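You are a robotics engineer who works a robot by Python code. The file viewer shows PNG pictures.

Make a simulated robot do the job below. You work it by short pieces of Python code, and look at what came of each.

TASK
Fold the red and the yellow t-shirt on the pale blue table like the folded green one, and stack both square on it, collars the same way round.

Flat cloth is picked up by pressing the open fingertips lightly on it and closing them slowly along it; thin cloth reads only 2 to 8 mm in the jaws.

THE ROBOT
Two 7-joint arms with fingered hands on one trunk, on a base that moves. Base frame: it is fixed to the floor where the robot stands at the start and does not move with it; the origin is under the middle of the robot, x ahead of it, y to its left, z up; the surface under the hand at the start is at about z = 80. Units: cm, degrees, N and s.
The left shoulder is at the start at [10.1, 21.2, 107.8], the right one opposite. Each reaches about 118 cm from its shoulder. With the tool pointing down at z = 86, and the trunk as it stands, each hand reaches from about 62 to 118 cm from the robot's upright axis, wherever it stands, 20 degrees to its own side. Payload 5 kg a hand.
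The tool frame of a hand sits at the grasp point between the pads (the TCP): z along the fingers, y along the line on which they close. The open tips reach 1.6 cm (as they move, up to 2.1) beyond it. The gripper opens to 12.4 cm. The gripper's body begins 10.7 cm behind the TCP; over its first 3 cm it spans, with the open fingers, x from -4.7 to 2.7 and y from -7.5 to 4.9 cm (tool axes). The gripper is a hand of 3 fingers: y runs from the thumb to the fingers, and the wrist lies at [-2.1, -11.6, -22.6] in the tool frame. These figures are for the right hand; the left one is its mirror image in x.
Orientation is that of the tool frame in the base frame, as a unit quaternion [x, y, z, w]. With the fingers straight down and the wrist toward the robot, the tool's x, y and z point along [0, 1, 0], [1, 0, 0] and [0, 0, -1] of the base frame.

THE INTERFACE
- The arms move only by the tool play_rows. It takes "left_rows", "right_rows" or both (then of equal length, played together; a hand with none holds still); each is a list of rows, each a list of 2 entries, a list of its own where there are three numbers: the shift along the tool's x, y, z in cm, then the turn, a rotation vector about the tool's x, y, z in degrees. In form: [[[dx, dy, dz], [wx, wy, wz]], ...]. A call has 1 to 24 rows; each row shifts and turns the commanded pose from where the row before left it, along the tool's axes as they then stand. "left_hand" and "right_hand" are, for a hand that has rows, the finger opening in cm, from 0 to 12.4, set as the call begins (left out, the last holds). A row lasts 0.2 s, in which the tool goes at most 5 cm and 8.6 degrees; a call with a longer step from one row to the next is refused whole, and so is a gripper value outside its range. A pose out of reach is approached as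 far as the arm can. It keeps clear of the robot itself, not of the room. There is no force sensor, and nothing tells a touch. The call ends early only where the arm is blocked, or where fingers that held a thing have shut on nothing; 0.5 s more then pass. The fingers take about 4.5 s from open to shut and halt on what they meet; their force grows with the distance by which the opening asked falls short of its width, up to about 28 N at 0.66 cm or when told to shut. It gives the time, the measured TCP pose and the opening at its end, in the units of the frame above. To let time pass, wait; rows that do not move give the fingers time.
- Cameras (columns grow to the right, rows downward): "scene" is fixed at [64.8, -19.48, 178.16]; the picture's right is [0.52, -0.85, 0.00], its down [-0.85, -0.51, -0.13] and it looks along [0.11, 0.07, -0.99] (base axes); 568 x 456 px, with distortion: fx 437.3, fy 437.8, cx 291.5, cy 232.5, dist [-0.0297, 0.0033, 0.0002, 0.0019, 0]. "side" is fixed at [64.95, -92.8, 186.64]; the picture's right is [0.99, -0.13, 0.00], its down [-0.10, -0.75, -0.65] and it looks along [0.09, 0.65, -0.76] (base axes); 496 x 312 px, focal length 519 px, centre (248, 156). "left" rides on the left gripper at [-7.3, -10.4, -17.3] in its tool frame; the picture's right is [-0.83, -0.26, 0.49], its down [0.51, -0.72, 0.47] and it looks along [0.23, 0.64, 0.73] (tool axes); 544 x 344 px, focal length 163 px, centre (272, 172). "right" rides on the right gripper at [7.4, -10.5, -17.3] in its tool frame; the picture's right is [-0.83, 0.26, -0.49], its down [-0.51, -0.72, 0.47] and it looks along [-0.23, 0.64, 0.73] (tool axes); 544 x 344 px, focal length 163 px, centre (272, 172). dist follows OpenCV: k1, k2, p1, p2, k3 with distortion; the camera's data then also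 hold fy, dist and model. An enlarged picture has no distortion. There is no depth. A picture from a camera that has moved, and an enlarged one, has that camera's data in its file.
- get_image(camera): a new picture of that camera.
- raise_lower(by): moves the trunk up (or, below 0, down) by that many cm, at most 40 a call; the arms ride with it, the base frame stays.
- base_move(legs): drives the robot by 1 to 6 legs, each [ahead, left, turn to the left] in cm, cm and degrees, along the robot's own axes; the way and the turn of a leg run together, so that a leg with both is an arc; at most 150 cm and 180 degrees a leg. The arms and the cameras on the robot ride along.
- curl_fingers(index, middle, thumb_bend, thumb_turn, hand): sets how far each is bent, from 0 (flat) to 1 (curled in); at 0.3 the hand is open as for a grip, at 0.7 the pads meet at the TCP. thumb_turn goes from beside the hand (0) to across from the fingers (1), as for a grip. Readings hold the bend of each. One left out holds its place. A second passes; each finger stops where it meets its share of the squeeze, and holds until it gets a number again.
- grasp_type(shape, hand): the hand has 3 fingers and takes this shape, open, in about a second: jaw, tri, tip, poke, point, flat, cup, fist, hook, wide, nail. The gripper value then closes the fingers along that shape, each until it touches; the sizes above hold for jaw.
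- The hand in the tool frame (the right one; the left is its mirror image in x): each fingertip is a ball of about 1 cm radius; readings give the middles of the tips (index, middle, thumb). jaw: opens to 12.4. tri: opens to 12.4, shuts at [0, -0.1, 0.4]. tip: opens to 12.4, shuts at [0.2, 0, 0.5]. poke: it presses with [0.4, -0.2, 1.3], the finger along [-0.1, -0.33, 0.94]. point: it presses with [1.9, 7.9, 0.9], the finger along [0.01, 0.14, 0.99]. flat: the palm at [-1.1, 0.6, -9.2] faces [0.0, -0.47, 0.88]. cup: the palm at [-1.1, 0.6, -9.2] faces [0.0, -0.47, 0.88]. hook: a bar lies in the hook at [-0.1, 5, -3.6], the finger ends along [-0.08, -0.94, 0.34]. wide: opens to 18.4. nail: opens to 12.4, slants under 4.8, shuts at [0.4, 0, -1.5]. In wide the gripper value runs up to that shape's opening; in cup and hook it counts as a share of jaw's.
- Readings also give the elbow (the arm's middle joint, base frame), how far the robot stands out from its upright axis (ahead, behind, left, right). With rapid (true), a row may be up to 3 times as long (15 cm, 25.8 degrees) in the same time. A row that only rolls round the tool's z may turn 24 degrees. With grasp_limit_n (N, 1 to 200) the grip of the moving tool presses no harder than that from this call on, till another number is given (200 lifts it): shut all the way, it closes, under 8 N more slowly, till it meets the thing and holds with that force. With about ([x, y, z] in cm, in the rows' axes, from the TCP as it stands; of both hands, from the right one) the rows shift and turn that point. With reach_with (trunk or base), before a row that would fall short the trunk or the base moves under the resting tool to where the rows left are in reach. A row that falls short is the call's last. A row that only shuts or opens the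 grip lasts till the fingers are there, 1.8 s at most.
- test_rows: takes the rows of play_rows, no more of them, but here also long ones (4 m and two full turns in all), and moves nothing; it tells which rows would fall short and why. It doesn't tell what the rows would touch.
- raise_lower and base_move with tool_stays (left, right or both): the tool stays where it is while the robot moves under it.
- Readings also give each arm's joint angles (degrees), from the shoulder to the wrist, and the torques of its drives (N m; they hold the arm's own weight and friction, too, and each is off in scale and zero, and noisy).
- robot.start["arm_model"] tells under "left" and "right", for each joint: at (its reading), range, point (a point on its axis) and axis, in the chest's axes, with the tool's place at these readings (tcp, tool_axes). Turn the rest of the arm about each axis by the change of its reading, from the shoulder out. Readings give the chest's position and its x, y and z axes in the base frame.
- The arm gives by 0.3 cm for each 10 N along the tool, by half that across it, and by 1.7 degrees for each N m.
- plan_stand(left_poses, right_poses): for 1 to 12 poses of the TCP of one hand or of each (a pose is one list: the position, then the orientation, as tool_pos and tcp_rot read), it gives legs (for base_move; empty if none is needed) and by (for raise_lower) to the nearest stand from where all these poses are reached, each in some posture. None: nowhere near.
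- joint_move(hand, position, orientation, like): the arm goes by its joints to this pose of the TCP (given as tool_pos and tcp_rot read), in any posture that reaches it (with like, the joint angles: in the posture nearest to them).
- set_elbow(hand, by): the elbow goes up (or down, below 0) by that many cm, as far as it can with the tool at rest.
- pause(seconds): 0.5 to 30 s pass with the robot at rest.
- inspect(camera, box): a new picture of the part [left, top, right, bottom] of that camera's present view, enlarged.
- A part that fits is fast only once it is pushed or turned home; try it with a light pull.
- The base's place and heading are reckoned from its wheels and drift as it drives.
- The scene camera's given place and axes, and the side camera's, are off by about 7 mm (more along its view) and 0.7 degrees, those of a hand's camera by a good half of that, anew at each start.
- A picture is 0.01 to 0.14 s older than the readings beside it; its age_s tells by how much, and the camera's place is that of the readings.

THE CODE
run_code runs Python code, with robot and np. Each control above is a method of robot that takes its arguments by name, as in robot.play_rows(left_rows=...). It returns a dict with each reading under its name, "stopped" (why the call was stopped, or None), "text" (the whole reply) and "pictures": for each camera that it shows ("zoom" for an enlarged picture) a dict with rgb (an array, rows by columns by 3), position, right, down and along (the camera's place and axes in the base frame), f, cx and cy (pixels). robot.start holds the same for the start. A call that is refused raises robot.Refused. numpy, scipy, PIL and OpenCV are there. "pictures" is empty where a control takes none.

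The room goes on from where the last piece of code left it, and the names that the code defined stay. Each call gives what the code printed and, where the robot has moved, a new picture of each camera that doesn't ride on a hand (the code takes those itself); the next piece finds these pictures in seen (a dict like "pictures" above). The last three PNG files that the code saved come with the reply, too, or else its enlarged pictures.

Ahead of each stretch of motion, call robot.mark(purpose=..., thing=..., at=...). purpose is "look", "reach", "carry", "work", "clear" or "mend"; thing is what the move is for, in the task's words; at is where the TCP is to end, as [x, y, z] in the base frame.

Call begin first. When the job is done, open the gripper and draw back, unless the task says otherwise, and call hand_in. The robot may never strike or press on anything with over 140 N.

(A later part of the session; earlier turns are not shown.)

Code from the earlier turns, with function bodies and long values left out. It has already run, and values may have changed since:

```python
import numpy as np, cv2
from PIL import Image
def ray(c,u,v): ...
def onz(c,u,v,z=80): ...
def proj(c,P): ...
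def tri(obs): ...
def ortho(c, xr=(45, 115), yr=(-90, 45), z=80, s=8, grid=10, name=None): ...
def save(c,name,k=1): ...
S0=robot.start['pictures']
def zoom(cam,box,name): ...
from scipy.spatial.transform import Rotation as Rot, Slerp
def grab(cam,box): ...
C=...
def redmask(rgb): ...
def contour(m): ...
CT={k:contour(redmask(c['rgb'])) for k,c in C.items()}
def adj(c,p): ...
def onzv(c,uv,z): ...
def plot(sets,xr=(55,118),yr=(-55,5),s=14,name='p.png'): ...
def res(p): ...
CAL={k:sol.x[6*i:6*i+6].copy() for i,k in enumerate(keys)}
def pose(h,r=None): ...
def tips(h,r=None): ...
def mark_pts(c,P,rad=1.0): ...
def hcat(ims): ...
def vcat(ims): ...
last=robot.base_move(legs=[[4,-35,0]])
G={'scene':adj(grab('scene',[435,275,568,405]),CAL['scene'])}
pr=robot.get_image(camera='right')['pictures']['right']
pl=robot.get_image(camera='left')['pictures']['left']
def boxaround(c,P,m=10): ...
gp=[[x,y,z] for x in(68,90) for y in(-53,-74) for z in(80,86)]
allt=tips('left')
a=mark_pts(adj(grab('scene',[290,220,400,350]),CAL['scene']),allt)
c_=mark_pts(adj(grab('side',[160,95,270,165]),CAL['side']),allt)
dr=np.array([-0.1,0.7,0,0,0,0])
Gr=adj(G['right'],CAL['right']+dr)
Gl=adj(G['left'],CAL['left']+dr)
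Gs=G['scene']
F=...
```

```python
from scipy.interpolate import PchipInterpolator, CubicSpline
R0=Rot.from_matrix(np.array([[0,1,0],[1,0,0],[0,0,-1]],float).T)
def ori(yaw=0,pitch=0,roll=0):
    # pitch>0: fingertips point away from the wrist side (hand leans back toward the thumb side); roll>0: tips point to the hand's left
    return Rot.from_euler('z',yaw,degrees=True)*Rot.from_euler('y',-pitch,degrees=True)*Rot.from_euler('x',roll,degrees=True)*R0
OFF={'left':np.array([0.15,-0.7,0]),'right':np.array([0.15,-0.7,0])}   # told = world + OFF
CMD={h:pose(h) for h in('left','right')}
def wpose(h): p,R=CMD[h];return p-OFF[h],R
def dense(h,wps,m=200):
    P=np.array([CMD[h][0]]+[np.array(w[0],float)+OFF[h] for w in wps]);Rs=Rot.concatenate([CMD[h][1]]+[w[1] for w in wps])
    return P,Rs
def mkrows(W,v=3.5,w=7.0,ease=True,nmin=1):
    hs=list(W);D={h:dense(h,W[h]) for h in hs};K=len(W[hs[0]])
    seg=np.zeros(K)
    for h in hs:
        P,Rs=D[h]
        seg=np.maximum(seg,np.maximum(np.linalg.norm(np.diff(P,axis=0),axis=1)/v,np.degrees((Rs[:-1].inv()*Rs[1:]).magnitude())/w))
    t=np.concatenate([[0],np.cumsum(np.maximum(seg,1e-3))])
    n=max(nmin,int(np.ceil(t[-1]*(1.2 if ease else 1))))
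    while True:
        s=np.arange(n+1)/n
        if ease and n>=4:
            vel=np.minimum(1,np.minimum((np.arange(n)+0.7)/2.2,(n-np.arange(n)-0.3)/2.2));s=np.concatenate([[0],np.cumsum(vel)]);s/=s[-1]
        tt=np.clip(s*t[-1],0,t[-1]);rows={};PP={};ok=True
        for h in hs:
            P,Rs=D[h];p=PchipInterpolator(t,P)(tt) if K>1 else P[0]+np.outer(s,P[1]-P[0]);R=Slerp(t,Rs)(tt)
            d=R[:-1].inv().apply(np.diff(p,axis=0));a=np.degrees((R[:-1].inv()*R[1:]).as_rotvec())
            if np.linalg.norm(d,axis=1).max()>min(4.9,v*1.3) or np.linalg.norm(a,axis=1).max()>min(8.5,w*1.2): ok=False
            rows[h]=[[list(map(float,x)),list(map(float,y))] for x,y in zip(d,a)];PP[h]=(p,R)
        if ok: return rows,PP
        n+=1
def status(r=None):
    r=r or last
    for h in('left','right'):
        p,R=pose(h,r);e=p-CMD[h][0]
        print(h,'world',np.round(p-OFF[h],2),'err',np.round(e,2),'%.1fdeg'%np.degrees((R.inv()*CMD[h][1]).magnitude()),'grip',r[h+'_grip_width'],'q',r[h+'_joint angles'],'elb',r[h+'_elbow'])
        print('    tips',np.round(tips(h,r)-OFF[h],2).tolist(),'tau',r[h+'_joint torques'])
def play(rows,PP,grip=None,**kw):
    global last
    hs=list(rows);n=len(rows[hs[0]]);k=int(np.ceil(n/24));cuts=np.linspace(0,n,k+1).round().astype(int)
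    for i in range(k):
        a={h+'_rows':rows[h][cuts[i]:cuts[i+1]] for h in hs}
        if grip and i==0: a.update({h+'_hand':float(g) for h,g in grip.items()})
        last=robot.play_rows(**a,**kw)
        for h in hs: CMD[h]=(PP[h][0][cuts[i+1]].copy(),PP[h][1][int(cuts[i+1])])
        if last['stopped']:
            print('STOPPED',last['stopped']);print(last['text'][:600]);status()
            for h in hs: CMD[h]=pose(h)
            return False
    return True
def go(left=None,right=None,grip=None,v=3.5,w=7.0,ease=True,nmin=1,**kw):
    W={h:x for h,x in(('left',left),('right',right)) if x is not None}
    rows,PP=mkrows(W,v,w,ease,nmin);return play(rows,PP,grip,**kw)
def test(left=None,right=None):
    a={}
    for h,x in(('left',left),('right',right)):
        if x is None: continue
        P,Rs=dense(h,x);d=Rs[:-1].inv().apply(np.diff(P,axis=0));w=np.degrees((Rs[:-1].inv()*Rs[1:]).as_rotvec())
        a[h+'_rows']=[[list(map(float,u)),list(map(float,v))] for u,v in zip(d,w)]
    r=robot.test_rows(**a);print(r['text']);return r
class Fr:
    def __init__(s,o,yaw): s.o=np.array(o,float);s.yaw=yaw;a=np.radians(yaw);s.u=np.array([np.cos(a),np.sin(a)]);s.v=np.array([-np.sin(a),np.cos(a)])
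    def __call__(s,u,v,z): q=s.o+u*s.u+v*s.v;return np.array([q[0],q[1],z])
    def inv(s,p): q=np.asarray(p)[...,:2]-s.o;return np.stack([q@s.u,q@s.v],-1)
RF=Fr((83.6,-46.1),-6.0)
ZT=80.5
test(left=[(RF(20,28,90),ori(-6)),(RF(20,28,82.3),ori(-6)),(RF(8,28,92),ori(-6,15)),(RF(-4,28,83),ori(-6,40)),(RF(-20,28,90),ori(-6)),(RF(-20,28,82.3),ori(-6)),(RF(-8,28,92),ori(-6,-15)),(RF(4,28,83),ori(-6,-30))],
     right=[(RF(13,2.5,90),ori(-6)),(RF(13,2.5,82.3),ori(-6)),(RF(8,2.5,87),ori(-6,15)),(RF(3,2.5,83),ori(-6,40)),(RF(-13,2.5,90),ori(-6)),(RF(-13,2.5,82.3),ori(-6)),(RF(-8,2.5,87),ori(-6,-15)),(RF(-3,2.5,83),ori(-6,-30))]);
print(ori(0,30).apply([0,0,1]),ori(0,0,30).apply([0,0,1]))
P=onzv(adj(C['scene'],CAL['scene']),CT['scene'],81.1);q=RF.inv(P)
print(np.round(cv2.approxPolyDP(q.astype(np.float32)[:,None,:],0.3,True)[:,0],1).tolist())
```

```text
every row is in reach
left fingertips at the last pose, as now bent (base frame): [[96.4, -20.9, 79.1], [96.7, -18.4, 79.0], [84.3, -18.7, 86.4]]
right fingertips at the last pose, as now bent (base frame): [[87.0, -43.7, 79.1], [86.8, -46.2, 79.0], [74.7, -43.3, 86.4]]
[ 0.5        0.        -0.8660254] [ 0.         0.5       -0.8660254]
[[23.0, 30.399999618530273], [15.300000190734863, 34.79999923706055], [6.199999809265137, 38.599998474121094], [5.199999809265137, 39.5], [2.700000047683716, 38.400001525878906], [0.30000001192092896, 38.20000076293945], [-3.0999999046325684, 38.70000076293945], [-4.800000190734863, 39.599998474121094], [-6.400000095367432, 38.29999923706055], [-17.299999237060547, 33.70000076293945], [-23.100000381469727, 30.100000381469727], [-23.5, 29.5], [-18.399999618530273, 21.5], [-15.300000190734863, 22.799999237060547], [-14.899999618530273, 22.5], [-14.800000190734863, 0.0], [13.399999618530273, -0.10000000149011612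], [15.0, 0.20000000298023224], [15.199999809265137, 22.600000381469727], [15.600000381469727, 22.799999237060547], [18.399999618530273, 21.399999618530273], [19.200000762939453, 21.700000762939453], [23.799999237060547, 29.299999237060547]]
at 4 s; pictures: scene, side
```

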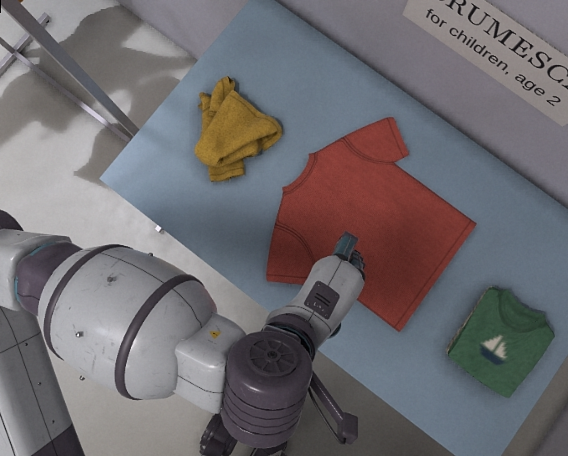

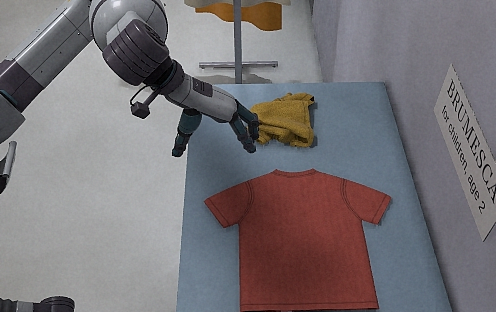

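```python
robot.mark(purpose='reach',thing='red t-shirt, far sleeve and hem corner',at=RF(20.5,28,84.5).tolist())
go(left=[(RF(14,27,96),ori(-5)),(RF(20.5,28,84.5),ori(-6))],right=[(RF(10,-5,95),ori(-5)),(RF(13.2,2.6,84.5),ori(-6))],grip={'left':4.5,'right':4.2},v=3.6)
status();print(last['left_fingertips'],last['right_fingertips'])
def handzoom(h,P,r=7):
    c=robot.get_image(camera=h)['pictures'][h]
    pts=[np.array(P)+OFF[h]+[a,b,d] for a in(-r,r) for b in(-r,r) for d in(-1,3)]
    z=grab(h,boxaround(c,pts,2));z=dict(z);z['position']=np.array(z['position'])-OFF[h];return z
def fixzoom(cam,P,r=7):
    c=adj(S0[cam],CAL[cam]);pts=[np.array(P)+[a,b,d] for a in(-r,r) for b in(-r,r) for d in(-1,3)]
    return adj(grab(cam,boxaround(c,pts,2)),CAL[cam])
def wt(): return np.concatenate([tips(h)-OFF[h] for h in('left','right')])
def views(r=7,name='v.png',circ=False,cams=('scene','side','own')):
    rows=[]
    for h in('left','right'):
        p=pose(h)[0]-OFF[h];ims=[]
        for cam in cams:
            try:
                c=handzoom(h,p,r*0.7) if cam=='own' else handzoom('left' if h=='right' else 'right',p,r) if cam=='other' else fixzoom(cam,p,r)
                ims.append(mark_pts(c,wt()) if circ else c['rgb'])
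            except Exception as e: print(cam,h,'no view')
        rows.append(hcat(ims))
    Image.fromarray(vcat(rows)).save(name)
views(circ=True)
```

```text
left world [106.83 -20.31  84.47] err [-0.08  0.09 -0.03] 0.5deg grip 4.44 q [124.3, 28.6, -86.4, 63.9, 66.9, -60.1, 35.3] elb [57.9, 5.1, 106.19]
    tips [[109.94, -21.44, 84.02], [110.21, -19.2, 83.89], [103.54, -20.01, 84.06]] tau [52.76, 1.05, 13.76, 0.4, -0.3, 0.94, 0.3]
right world [ 97.   -44.93  84.48] err [ 0.   -0.04 -0.02] 0.3deg grip 4.28 q [100.5, 23.5, -49.2, 85.4, 32.4, -90.2, 45.8] elb [54.79, -73.6, 90.1]
    tips [[100.18, -44.41, 83.98], [99.94, -46.77, 84.05], [93.76, -44.56, 84.23]] tau [50.44, 3.65, 13.92, 6.69, -1.3, 0.62, 0.09]
[[-0.82, 3.21, 0.43], [1.44, 3.26, 0.56], [-0.03, -3.3, 0.43]] [[0.86, 3.11, 0.5], [-1.51, 3.12, 0.44], [0.02, -3.26, 0.24]]
at 10 s; pictures: scene, side, v.png
```

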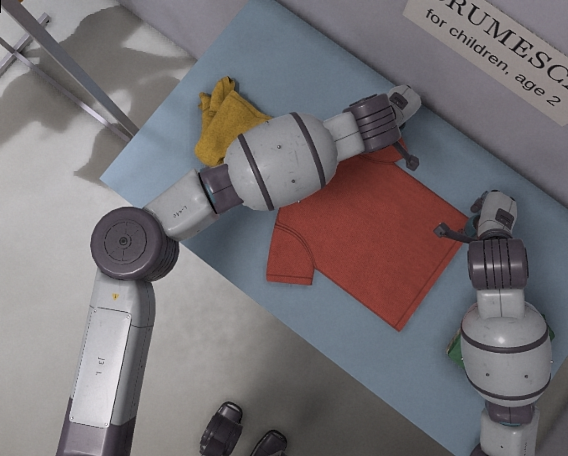

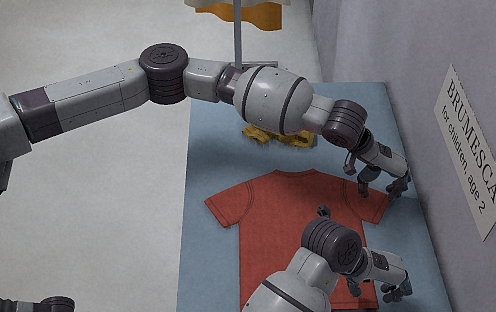

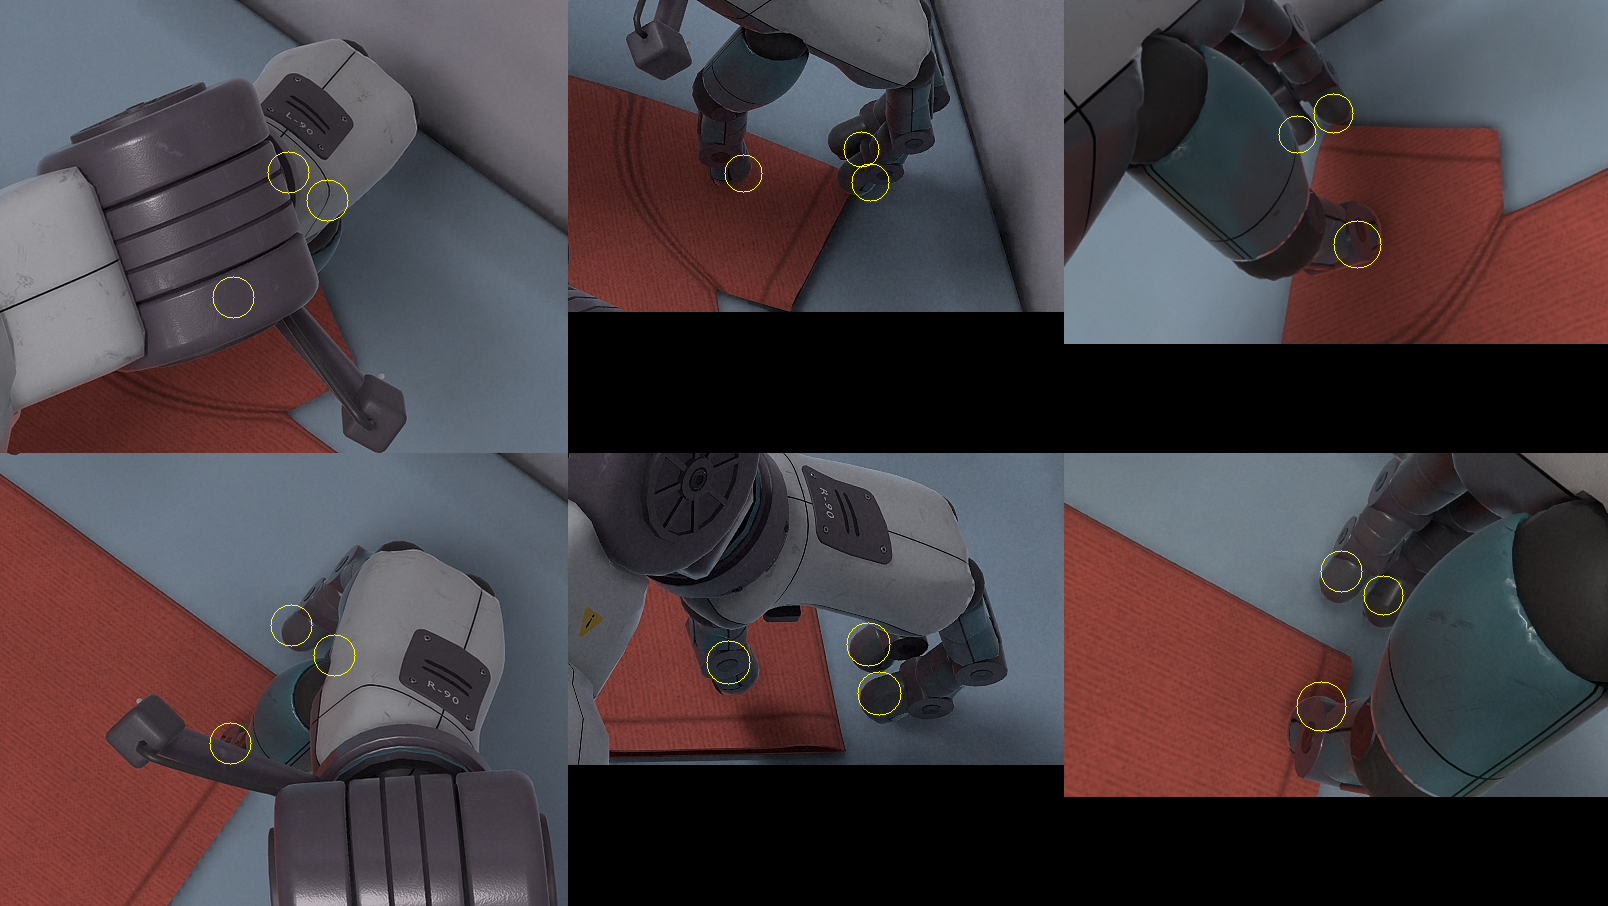

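```python
OFF['left']=np.array([0.8,-0.7,0]);OFF['right']=np.array([0.1,-0.6,0])
robot.mark(purpose='reach',thing='red t-shirt, far sleeve and hem corner',at=RF(20.5,28,84.5).tolist())
last=robot.raise_lower(by=15,tool_stays='both');print(last['text']);status()
```

```text
clock: 12.7
left_tool_pos: [107.03, -21.05, 84.35]
left_tcp_rot: [0.744, 0.668, -0.002, -0.002]
left_grip_width: 4.44
left_shape: jaw
left_bend: [0.56, 0.56, 0.56, 1.0]
left_fingertips: [[-0.82, 3.21, 0.43], [1.44, 3.26, 0.56], [-0.03, -3.3, 0.43]]
left_joint angles: [108.6, 23.2, -90.5, 52.2, 66.5, -48.2, 32.3]
left_joint torques: [53.75, 1.49, 11.21, 0.28, -0.14, 0.89, 0.3]
left_elbow: [56.29, 0.91, 114.2]
right_tool_pos: [97.19, -45.59, 84.36]
right_tcp_rot: [0.744, 0.668, -0.001, 0.001]
right_grip_width: 4.28
right_shape: jaw
right_bend: [0.56, 0.56, 0.56, 1.0]
right_fingertips: [[0.86, 3.11, 0.5], [-1.51, 3.12, 0.44], [0.02, -3.26, 0.24]]
right_joint angles: [86.5, 22.6, -54.6, 76.9, 28.7, -76.3, 47.4]
right_joint torques: [50.98, 5.43, 14.11, 8.76, -1.12, 0.55, 0.16]
right_elbow: [50.4, -72.59, 99.8]
trunk travel left (down, up): [-41.6, 14.7]
robot x, y, heading: [3.79, -35.19, -0.4]
stands out: [111.0, 26.0, 45.0, 47.0]
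chest position: [9.52, -35.42, 123.05]
chest axes: [[0.8781, -0.0079, -0.4785], [0.009, 1.0, 0.0], [0.4785, -0.0043, 0.8781]]
left world [106.23 -20.35  84.35] err [-0.03  0.05 -0.15] 0.4deg grip 4.44 q [108.6, 23.2, -90.5, 52.2, 66.5, -48.2, 32.3] elb [56.29, 0.91, 114.2]
    tips [[109.33, -21.51, 83.9], [109.62, -19.27, 83.77], [102.94, -20.03, 83.94]] tau [53.75, 1.49, 11.21, 0.28, -0.14, 0.89, 0.3]
right world [ 97.09 -44.99  84.36] err [ 0.04  0.   -0.14] 0.2deg grip 4.28 q [86.5, 22.6, -54.6, 76.9, 28.7, -76.3, 47.4] elb [50.4, -72.59, 99.8]
    tips [[100.27, -44.47, 83.86], [100.03, -46.83, 83.92], [93.85, -44.62, 84.12]] tau [50.98, 5.43, 14.11, 8.76, -1.12, 0.55, 0.16]
at 13 s; pictures: scene, side
```

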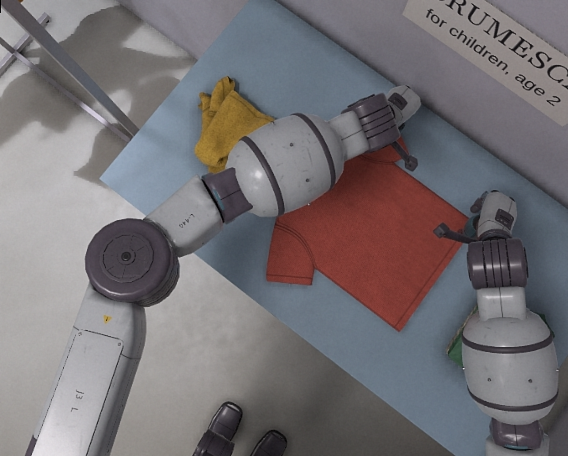

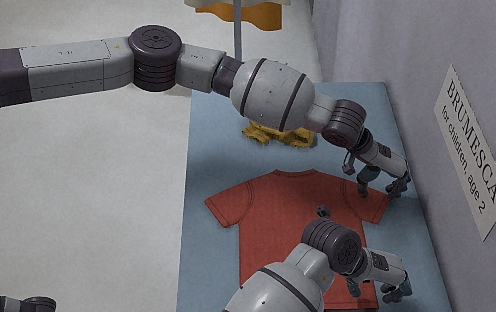

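```python
for h in CMD: CMD[h]=(pose(h)[0],ori(-6))
def brief():
    for h in('left','right'):
        p,R=pose(h);e=p-CMD[h][0]
        print(h[0],'z %.2f'%CMD[h][0][2],'err',np.round(e,2),'rot',np.round(np.degrees((CMD[h][1].inv()*R).as_rotvec()),1),'g',last[h+'_grip_width'],last[h+'_fingertips'],last[h+'_joint torques'])
robot.mark(purpose='reach',thing='red t-shirt, far sleeve and hem corner',at=RF(20.5,27.6,82).tolist())
go(left=[(RF(20.5,27.6,82.4),ori(-6))],right=[(RF(13.2,2.8,82.4),ori(-6))],v=0.8);brief()
go(left=[(RF(20.5,27.6,82.0),ori(-6))],right=[(RF(13.2,2.8,82.0),ori(-6))],v=0.4);brief()
views(r=5,cams=('side','own','other'))
```

```text
l z 82.40 err [-0.01 -0.05  0.11] rot [ 0.3 -0.   0.2] g 4.44 [[-0.82, 3.21, 0.43], [1.44, 3.26, 0.56], [-0.03, -3.3, 0.43]] [54.42, 2.34, 10.62, 0.63, -0.14, 0.98, 0.32]
r z 82.40 err [-0.03  0.04  0.08] rot [-0.1 -0.2  0.2] g 4.28 [[0.86, 3.11, 0.5], [-1.51, 3.12, 0.44], [0.02, -3.26, 0.24]] [49.67, 5.26, 14.3, 9.28, -1.24, 0.56, 0.1]
l z 82.00 err [-0.02 -0.04  0.42] rot [ 0.2 -0.   0.2] g 4.48 [[-0.82, 3.21, 0.43], [1.54, 3.2, 0.37], [-0.03, -3.3, 0.43]] [51.22, 2.09, 9.46, 0.77, 0.04, 0.5, 0.29]
r z 82.00 err [-0.06  0.02  0.17] rot [-0.1 -0.2  0.3] g 4.28 [[0.86, 3.11, 0.5], [-1.51, 3.12, 0.44], [0.02, -3.26, 0.24]] [50.06, 4.4, 13.86, 8.97, -1.08, 0.42, 0.34]
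at 15 s; pictures: scene, side, v.png
```

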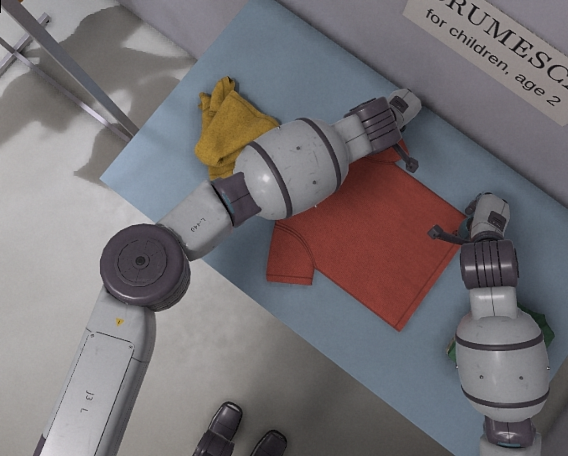

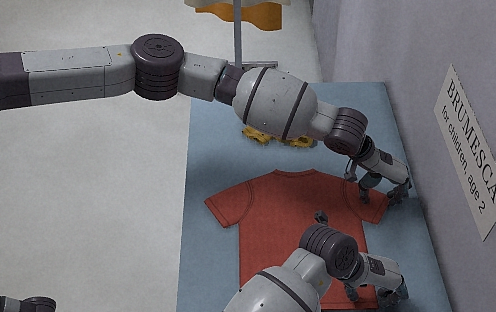

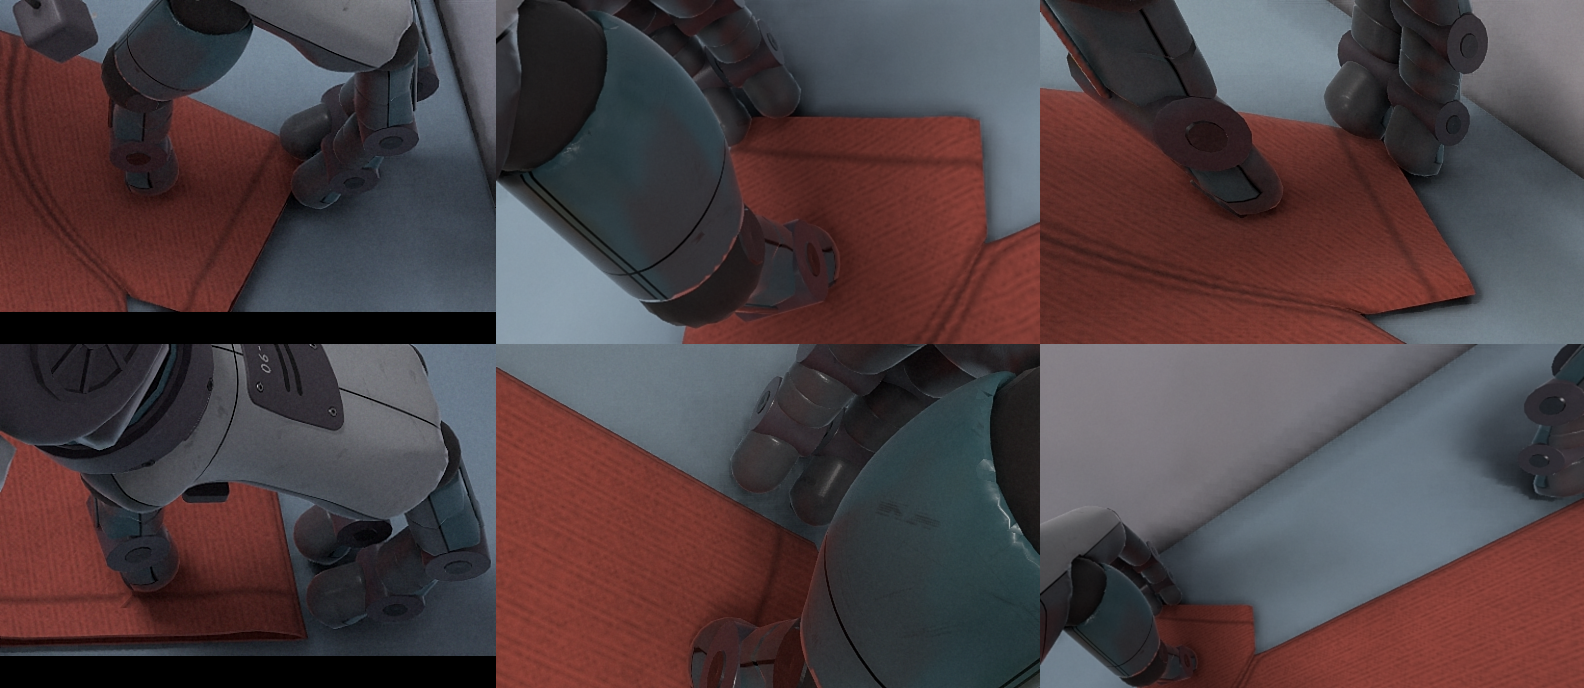

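```python
def lin(targets,n,hold=0):
    rows={};PP={}
    for h,(p1,R1) in targets.items():
        p0,Ra=CMD[h];s=np.concatenate([np.arange(n+1)/n,np.ones(hold)]);p=p0+np.outer(s,np.array(p1)+OFF[h]-p0);R=Slerp([0,1],Rot.concatenate([Ra,R1]))(s)
        d=R[:-1].inv().apply(np.diff(p,axis=0));a=np.degrees((R[:-1].inv()*R[1:]).as_rotvec())
        rows[h]=[[list(map(float,x)),list(map(float,y))] for x,y in zip(d,a)];PP[h]=(p,R)
    return rows,PP
robot.mark(purpose='reach',thing='red t-shirt, far sleeve and hem corner',at=RF(18.6,27.6,82).tolist())
play(*lin({'left':(RF(18.6,27.6,82.0),ori(-6)),'right':(RF(11.5,2.8,81.75),ori(-6))},8,hold=3),grip={'left':0,'right':0});brief()
views(r=5,cams=('side','own','other'))
```

```text
l z 82.00 err [-0.04 -0.05  0.38] rot [ 0.2 -0.   0.2] g 0.0 [[-0.84, 0.66, 0.45], [1.53, 0.41, 0.38], [-0.01, -1.21, 0.33]] [49.87, 2.89, 10.59, 0.49, -0.21, 0.58, 0.23]
r z 81.75 err [-0.1  -0.02  0.24] rot [-0.1 -0.1  0.3] g 0.0 [[0.99, 0.43, 0.42], [-1.49, 0.48, 0.54], [-0.02, -0.81, 0.34]] [47.31, 4.62, 13.21, 8.44, -1.09, 0.52, 0.17]
at 19 s; pictures: scene, side, v.png
```

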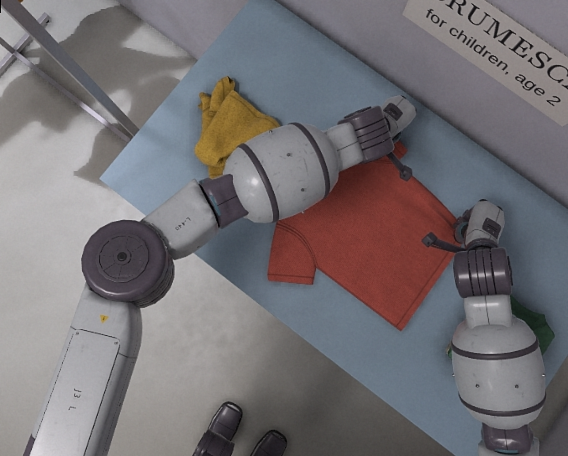

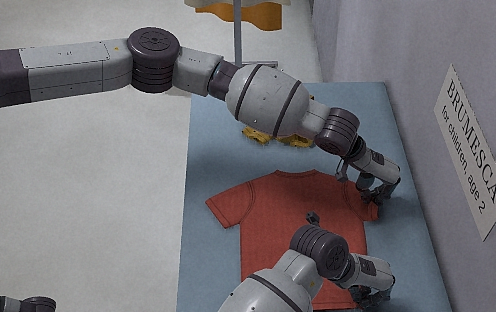

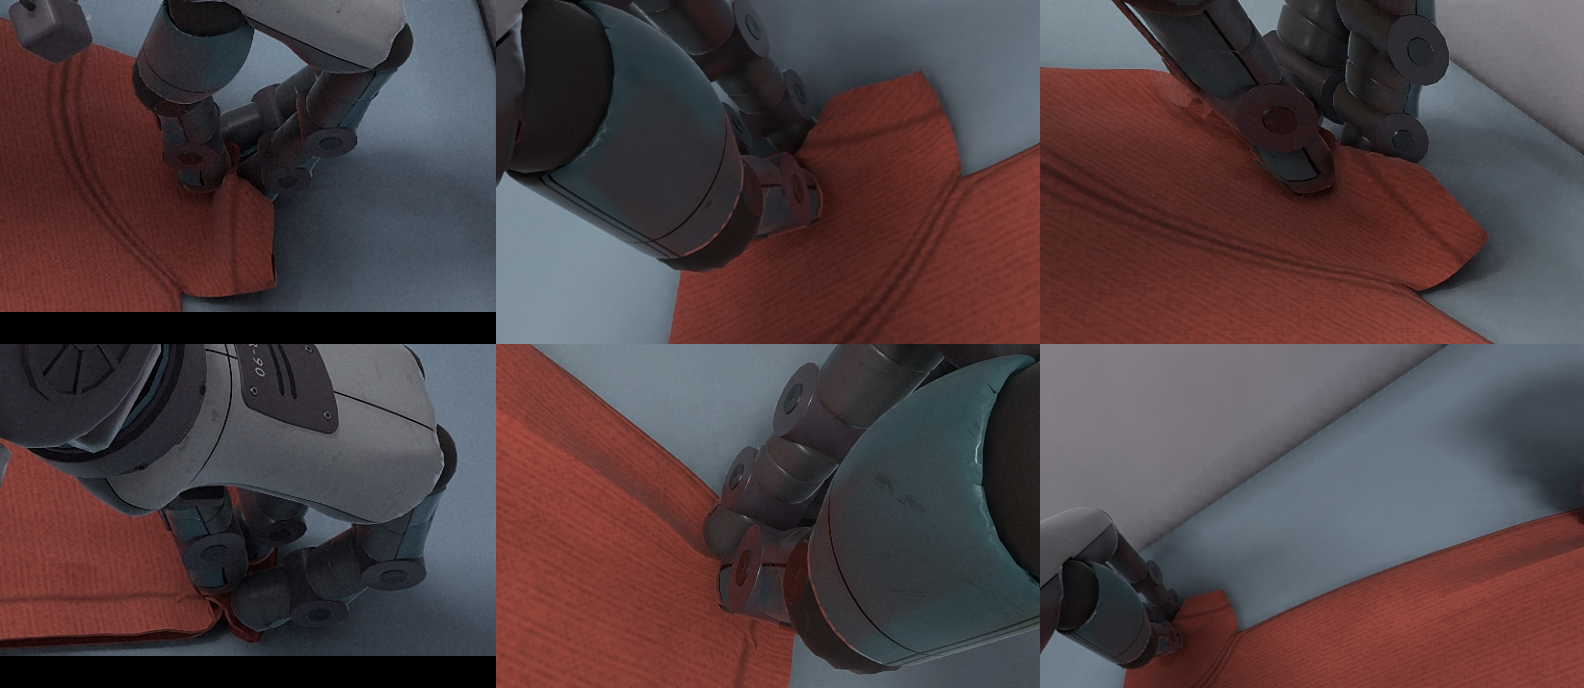

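```python
def arc(F,s0,s1,v,z0,z1,hgt,R,n=6,v1=None):
    out=[]
    for i in range(1,n+1):
        a=np.pi*i/n;k=(1-np.cos(a))/2
        out.append((F(s0+(s1-s0)*k,v if v1 is None else v+(v1-v)*k,z0+(z1-z0)*k+hgt*np.sin(a)),R(k) if callable(R) else R))
    return out
robot.mark(purpose='work',thing='red t-shirt, far side fold',at=RF(-1.6,27.6,83.6).tolist())
go(left=arc(RF,18.6,-1.6,27.6,82.3,83.6,8.0,ori(-6)),right=arc(RF,11.5,5.2,2.8,82.0,83.0,2.6,ori(-6)),v=1.8);status()
views(r=9,cams=('side','own','other'))
```

```text
left world [ 84.83 -18.44  83.79] err [-0.06  0.04  0.19] 0.2deg grip 0.0 q [107.4, 46.3, -94.1, 99.7, 47.6, -57.9, 61.5] elb [46.61, 17.59, 114.99]
    tips [[85.27, -19.79, 83.25], [85.21, -16.87, 83.41], [83.87, -18.41, 83.53]] tau [41.42, 3.04, 15.95, 1.1, -0.5, 0.47, 0.18]
right world [ 89.03 -43.85  83.18] err [-0.03  0.01  0.18] 0.3deg grip 0.0 q [80.8, 27.2, -54.8, 91.8, 26.2, -82.2, 53.8] elb [46.9, -76.21, 96.91]
    tips [[89.57, -42.91, 82.76], [89.34, -45.38, 82.64], [88.22, -43.78, 82.84]] tau [44.45, 5.19, 14.53, 8.12, -1.27, 0.34, 0.18]
at 23 s; pictures: scene, side, v.png
```

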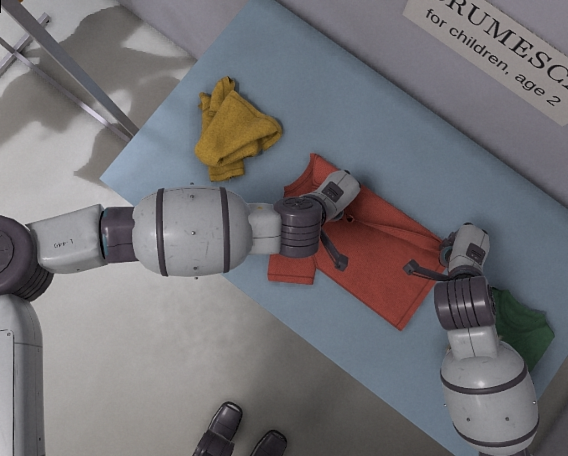

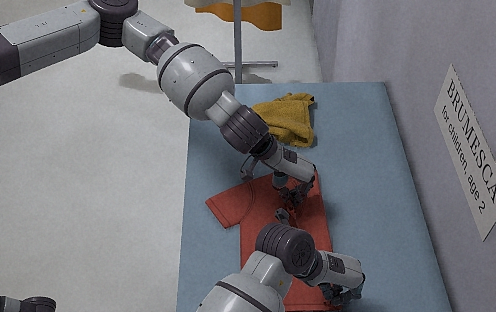

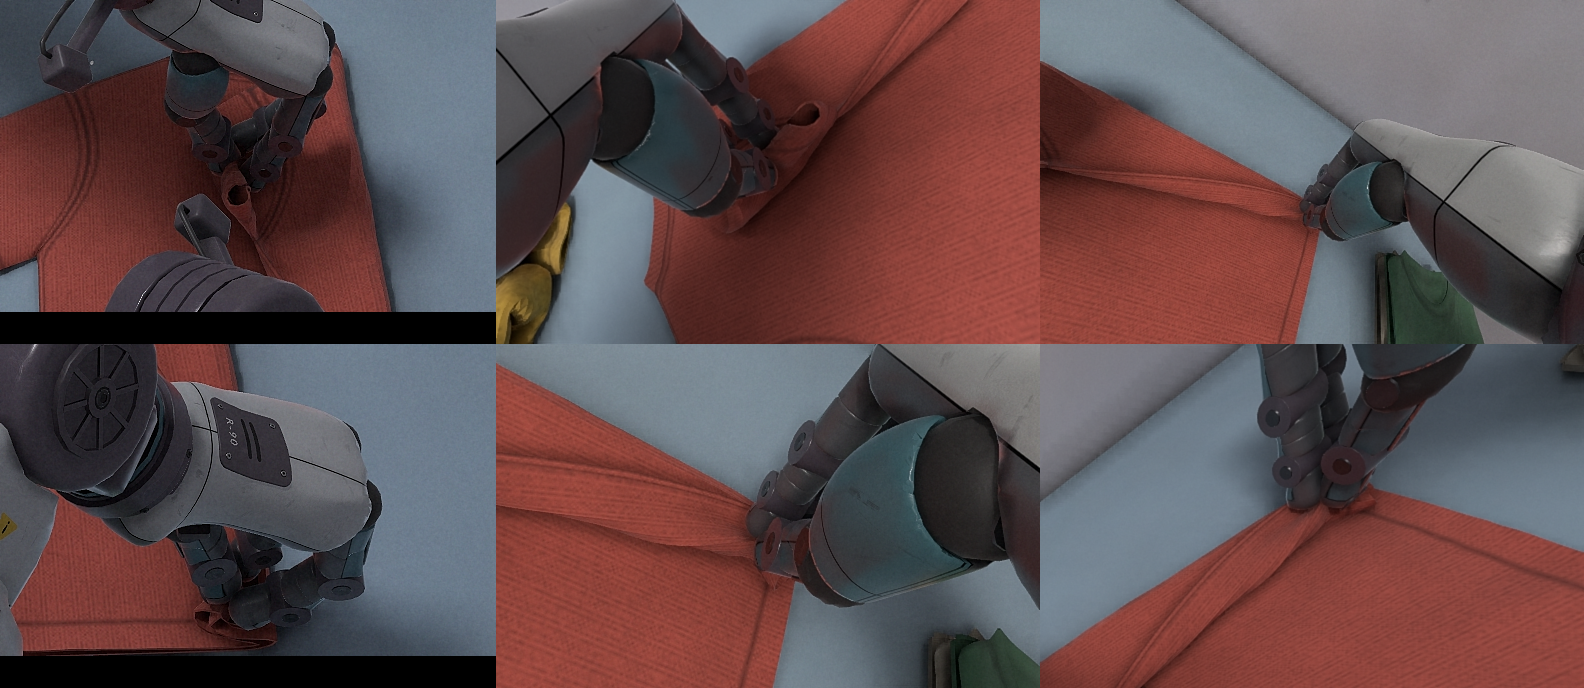

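```python
def orthoF(c,F,ur=(-27,27),vr=(-5,44),z=81.3,s=16,grid=5,name=None):
    vs=np.arange(vr[1],vr[0],-1/s);us=np.arange(ur[1],ur[0],-1/s);U,V=np.meshgrid(us,vs,indexing='ij')
    X=F.o[0]+U*F.u[0]+V*F.v[0];Y=F.o[1]+U*F.u[1]+V*F.v[1]
    uv=proj(c,np.stack([X,Y,np.full_like(X,z)],-1)).astype(np.float32)
    im=cv2.remap(np.ascontiguousarray(c['rgb']),uv[...,0],uv[...,1],cv2.INTER_CUBIC)
    im=np.clip(255*(im/255.)**0.8*1.1,0,255).astype(np.uint8);o=im.copy()
    gu=range(int(np.ceil(ur[0]/grid)*grid),int(ur[1])+1,grid);gv=range(int(np.ceil(vr[0]/grid)*grid),int(vr[1])+1,grid)
    for x in gu: v=int(round((ur[1]-x)*s));cv2.line(o,(0,v),(im.shape[1],v),(255,255,255),1)
    for y in gv: u=int(round((vr[1]-y)*s));cv2.line(o,(u,0),(u,im.shape[0]),(255,255,255),1)
    im=cv2.addWeighted(im,0.8,o,0.2,0)
    for x in gu: cv2.putText(im,str(x),(2,int(round((ur[1]-x)*s))-2),0,0.45,(255,255,0),1)
    for y in gv: cv2.putText(im,str(y),(int(round((vr[1]-y)*s))+2,12),0,0.45,(255,255,0),1)
    if name: Image.fromarray(im).save(name)
    return im
def topF(F,ur=(-27,27),vr=(-5,44),z=81.3,s=16,cams=('scene','side'),name='o.png'):
    ims=[]
    for cam in cams:
        c=adj(S0[cam],CAL[cam]);b=boxaround(c,[F(u,v,z) for u in ur for v in vr],0)
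        ims.append(orthoF(adj(grab(cam,b),CAL[cam]),F,ur,vr,z,s))
    Image.fromarray(hcat(ims)).save(name)
topF(RF,ur=(-25,16))
zoom('left',[330,40,544,175],'zl');
```

```text
at 23 s; pictures: o.png, zl.png
```

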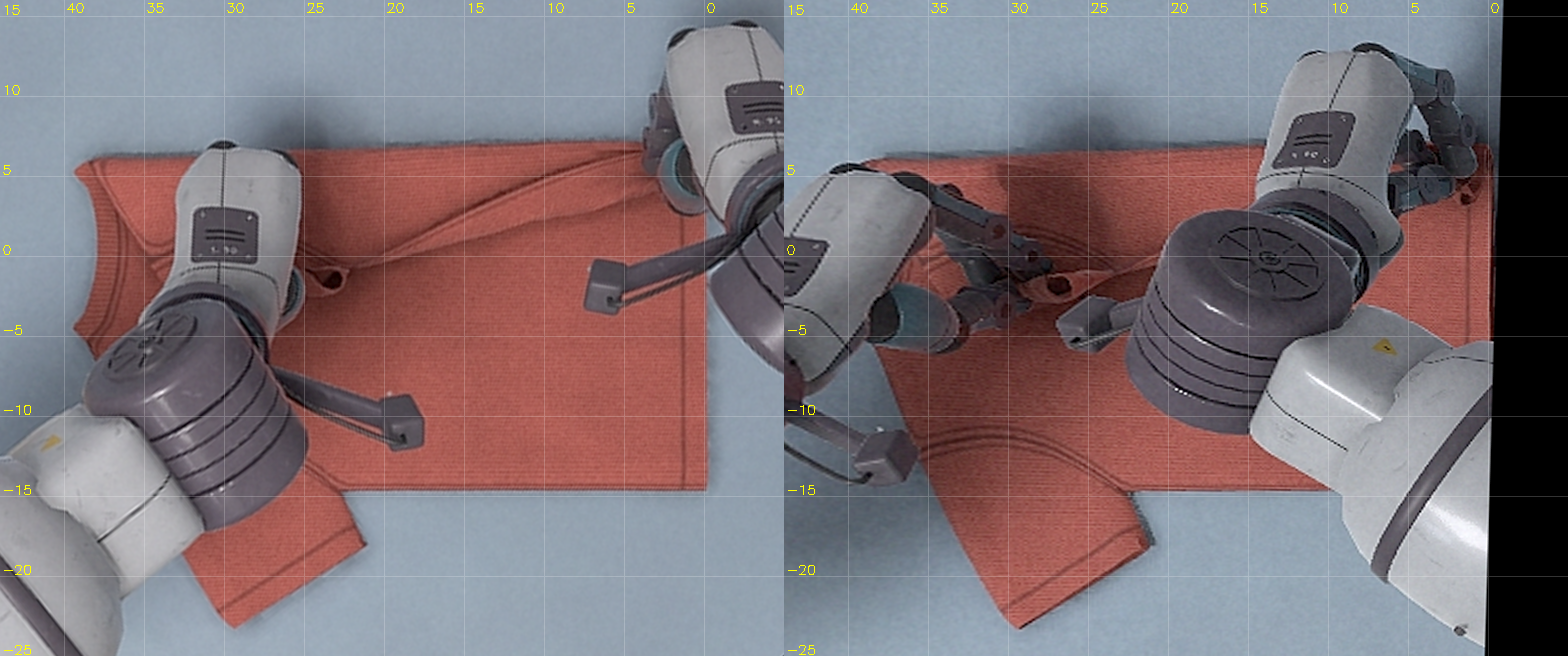

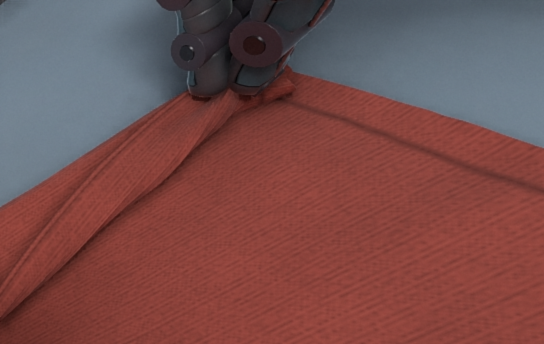

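```python
robot.mark(purpose='work',thing='red t-shirt, far side fold',at=RF(2.6,27.6,83.6).tolist())
o=ori(-6)
go(left=[(RF(2.5,27.6,87.0),o),(RF(8.5,27.6,87.2),o),(RF(5.5,27.6,86.0),o),(RF(2.6,27.6,83.5),o)],
   right=[(RF(6.5,2.8,83.4),o),(RF(8.3,2.8,83.3),o),(RF(7.2,2.8,83.2),o),(RF(6.0,2.8,83.0),o)],v=1.5)
topF(RF,ur=(-15,16))
views(r=7,cams=('side','own','other'))
```

```text
at 27 s; pictures: scene, side, o.png, v.png
```

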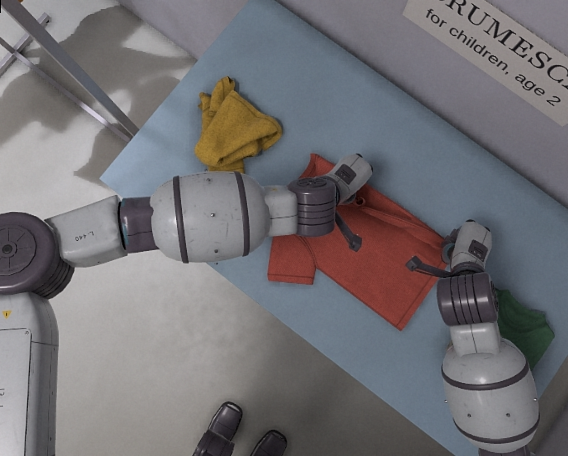

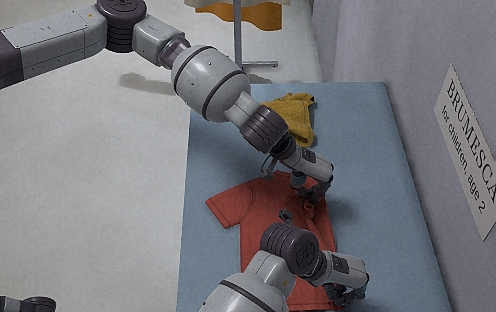

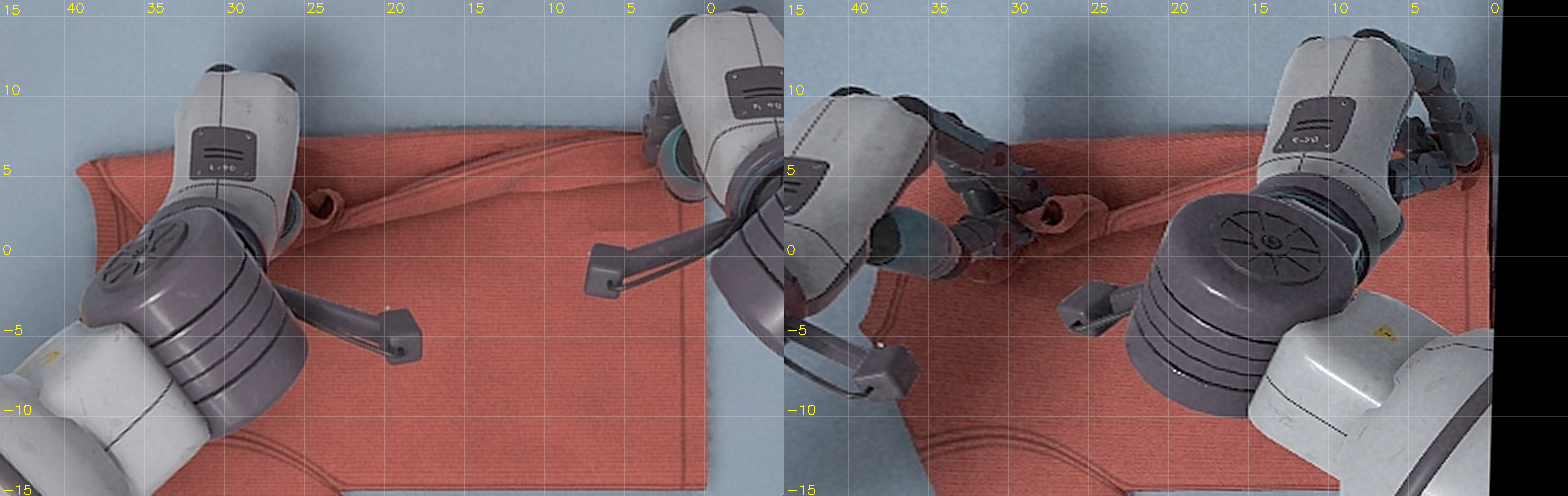

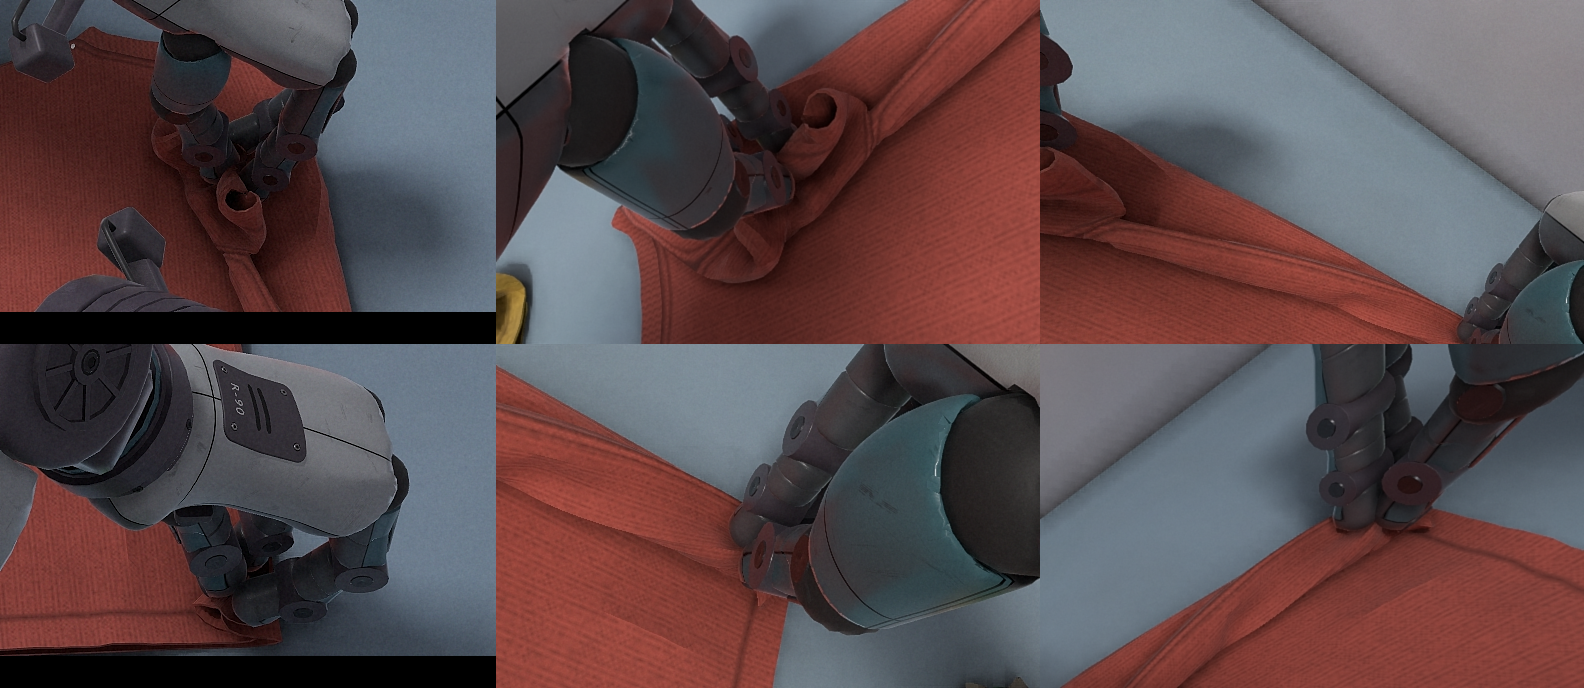

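```python
robot.mark(purpose='mend',thing='red t-shirt, far side fold',at=RF(2.4,27.6,83.5).tolist())
o=ori(-6)
go(left=arc(RF,2.6,18.8,27.6,83.5,83.0,5.0,o,n=4),right=arc(RF,6.0,11.0,2.8,83.0,82.5,0.8,o,n=4),v=2.0)
topF(RF,ur=(-15,27),name='o0.png')
go(left=arc(RF,18.8,2.6,27.6,83.0,83.6,4.2,o,n=4),right=arc(RF,11.0,6.6,2.8,82.5,83.0,1.0,o,n=4),v=1.8)
topF(RF,ur=(-15,16))
views(r=7,cams=('side','own','other'))
```

```text
at 33 s; pictures: scene, side, o0.png, o.png, v.png
```

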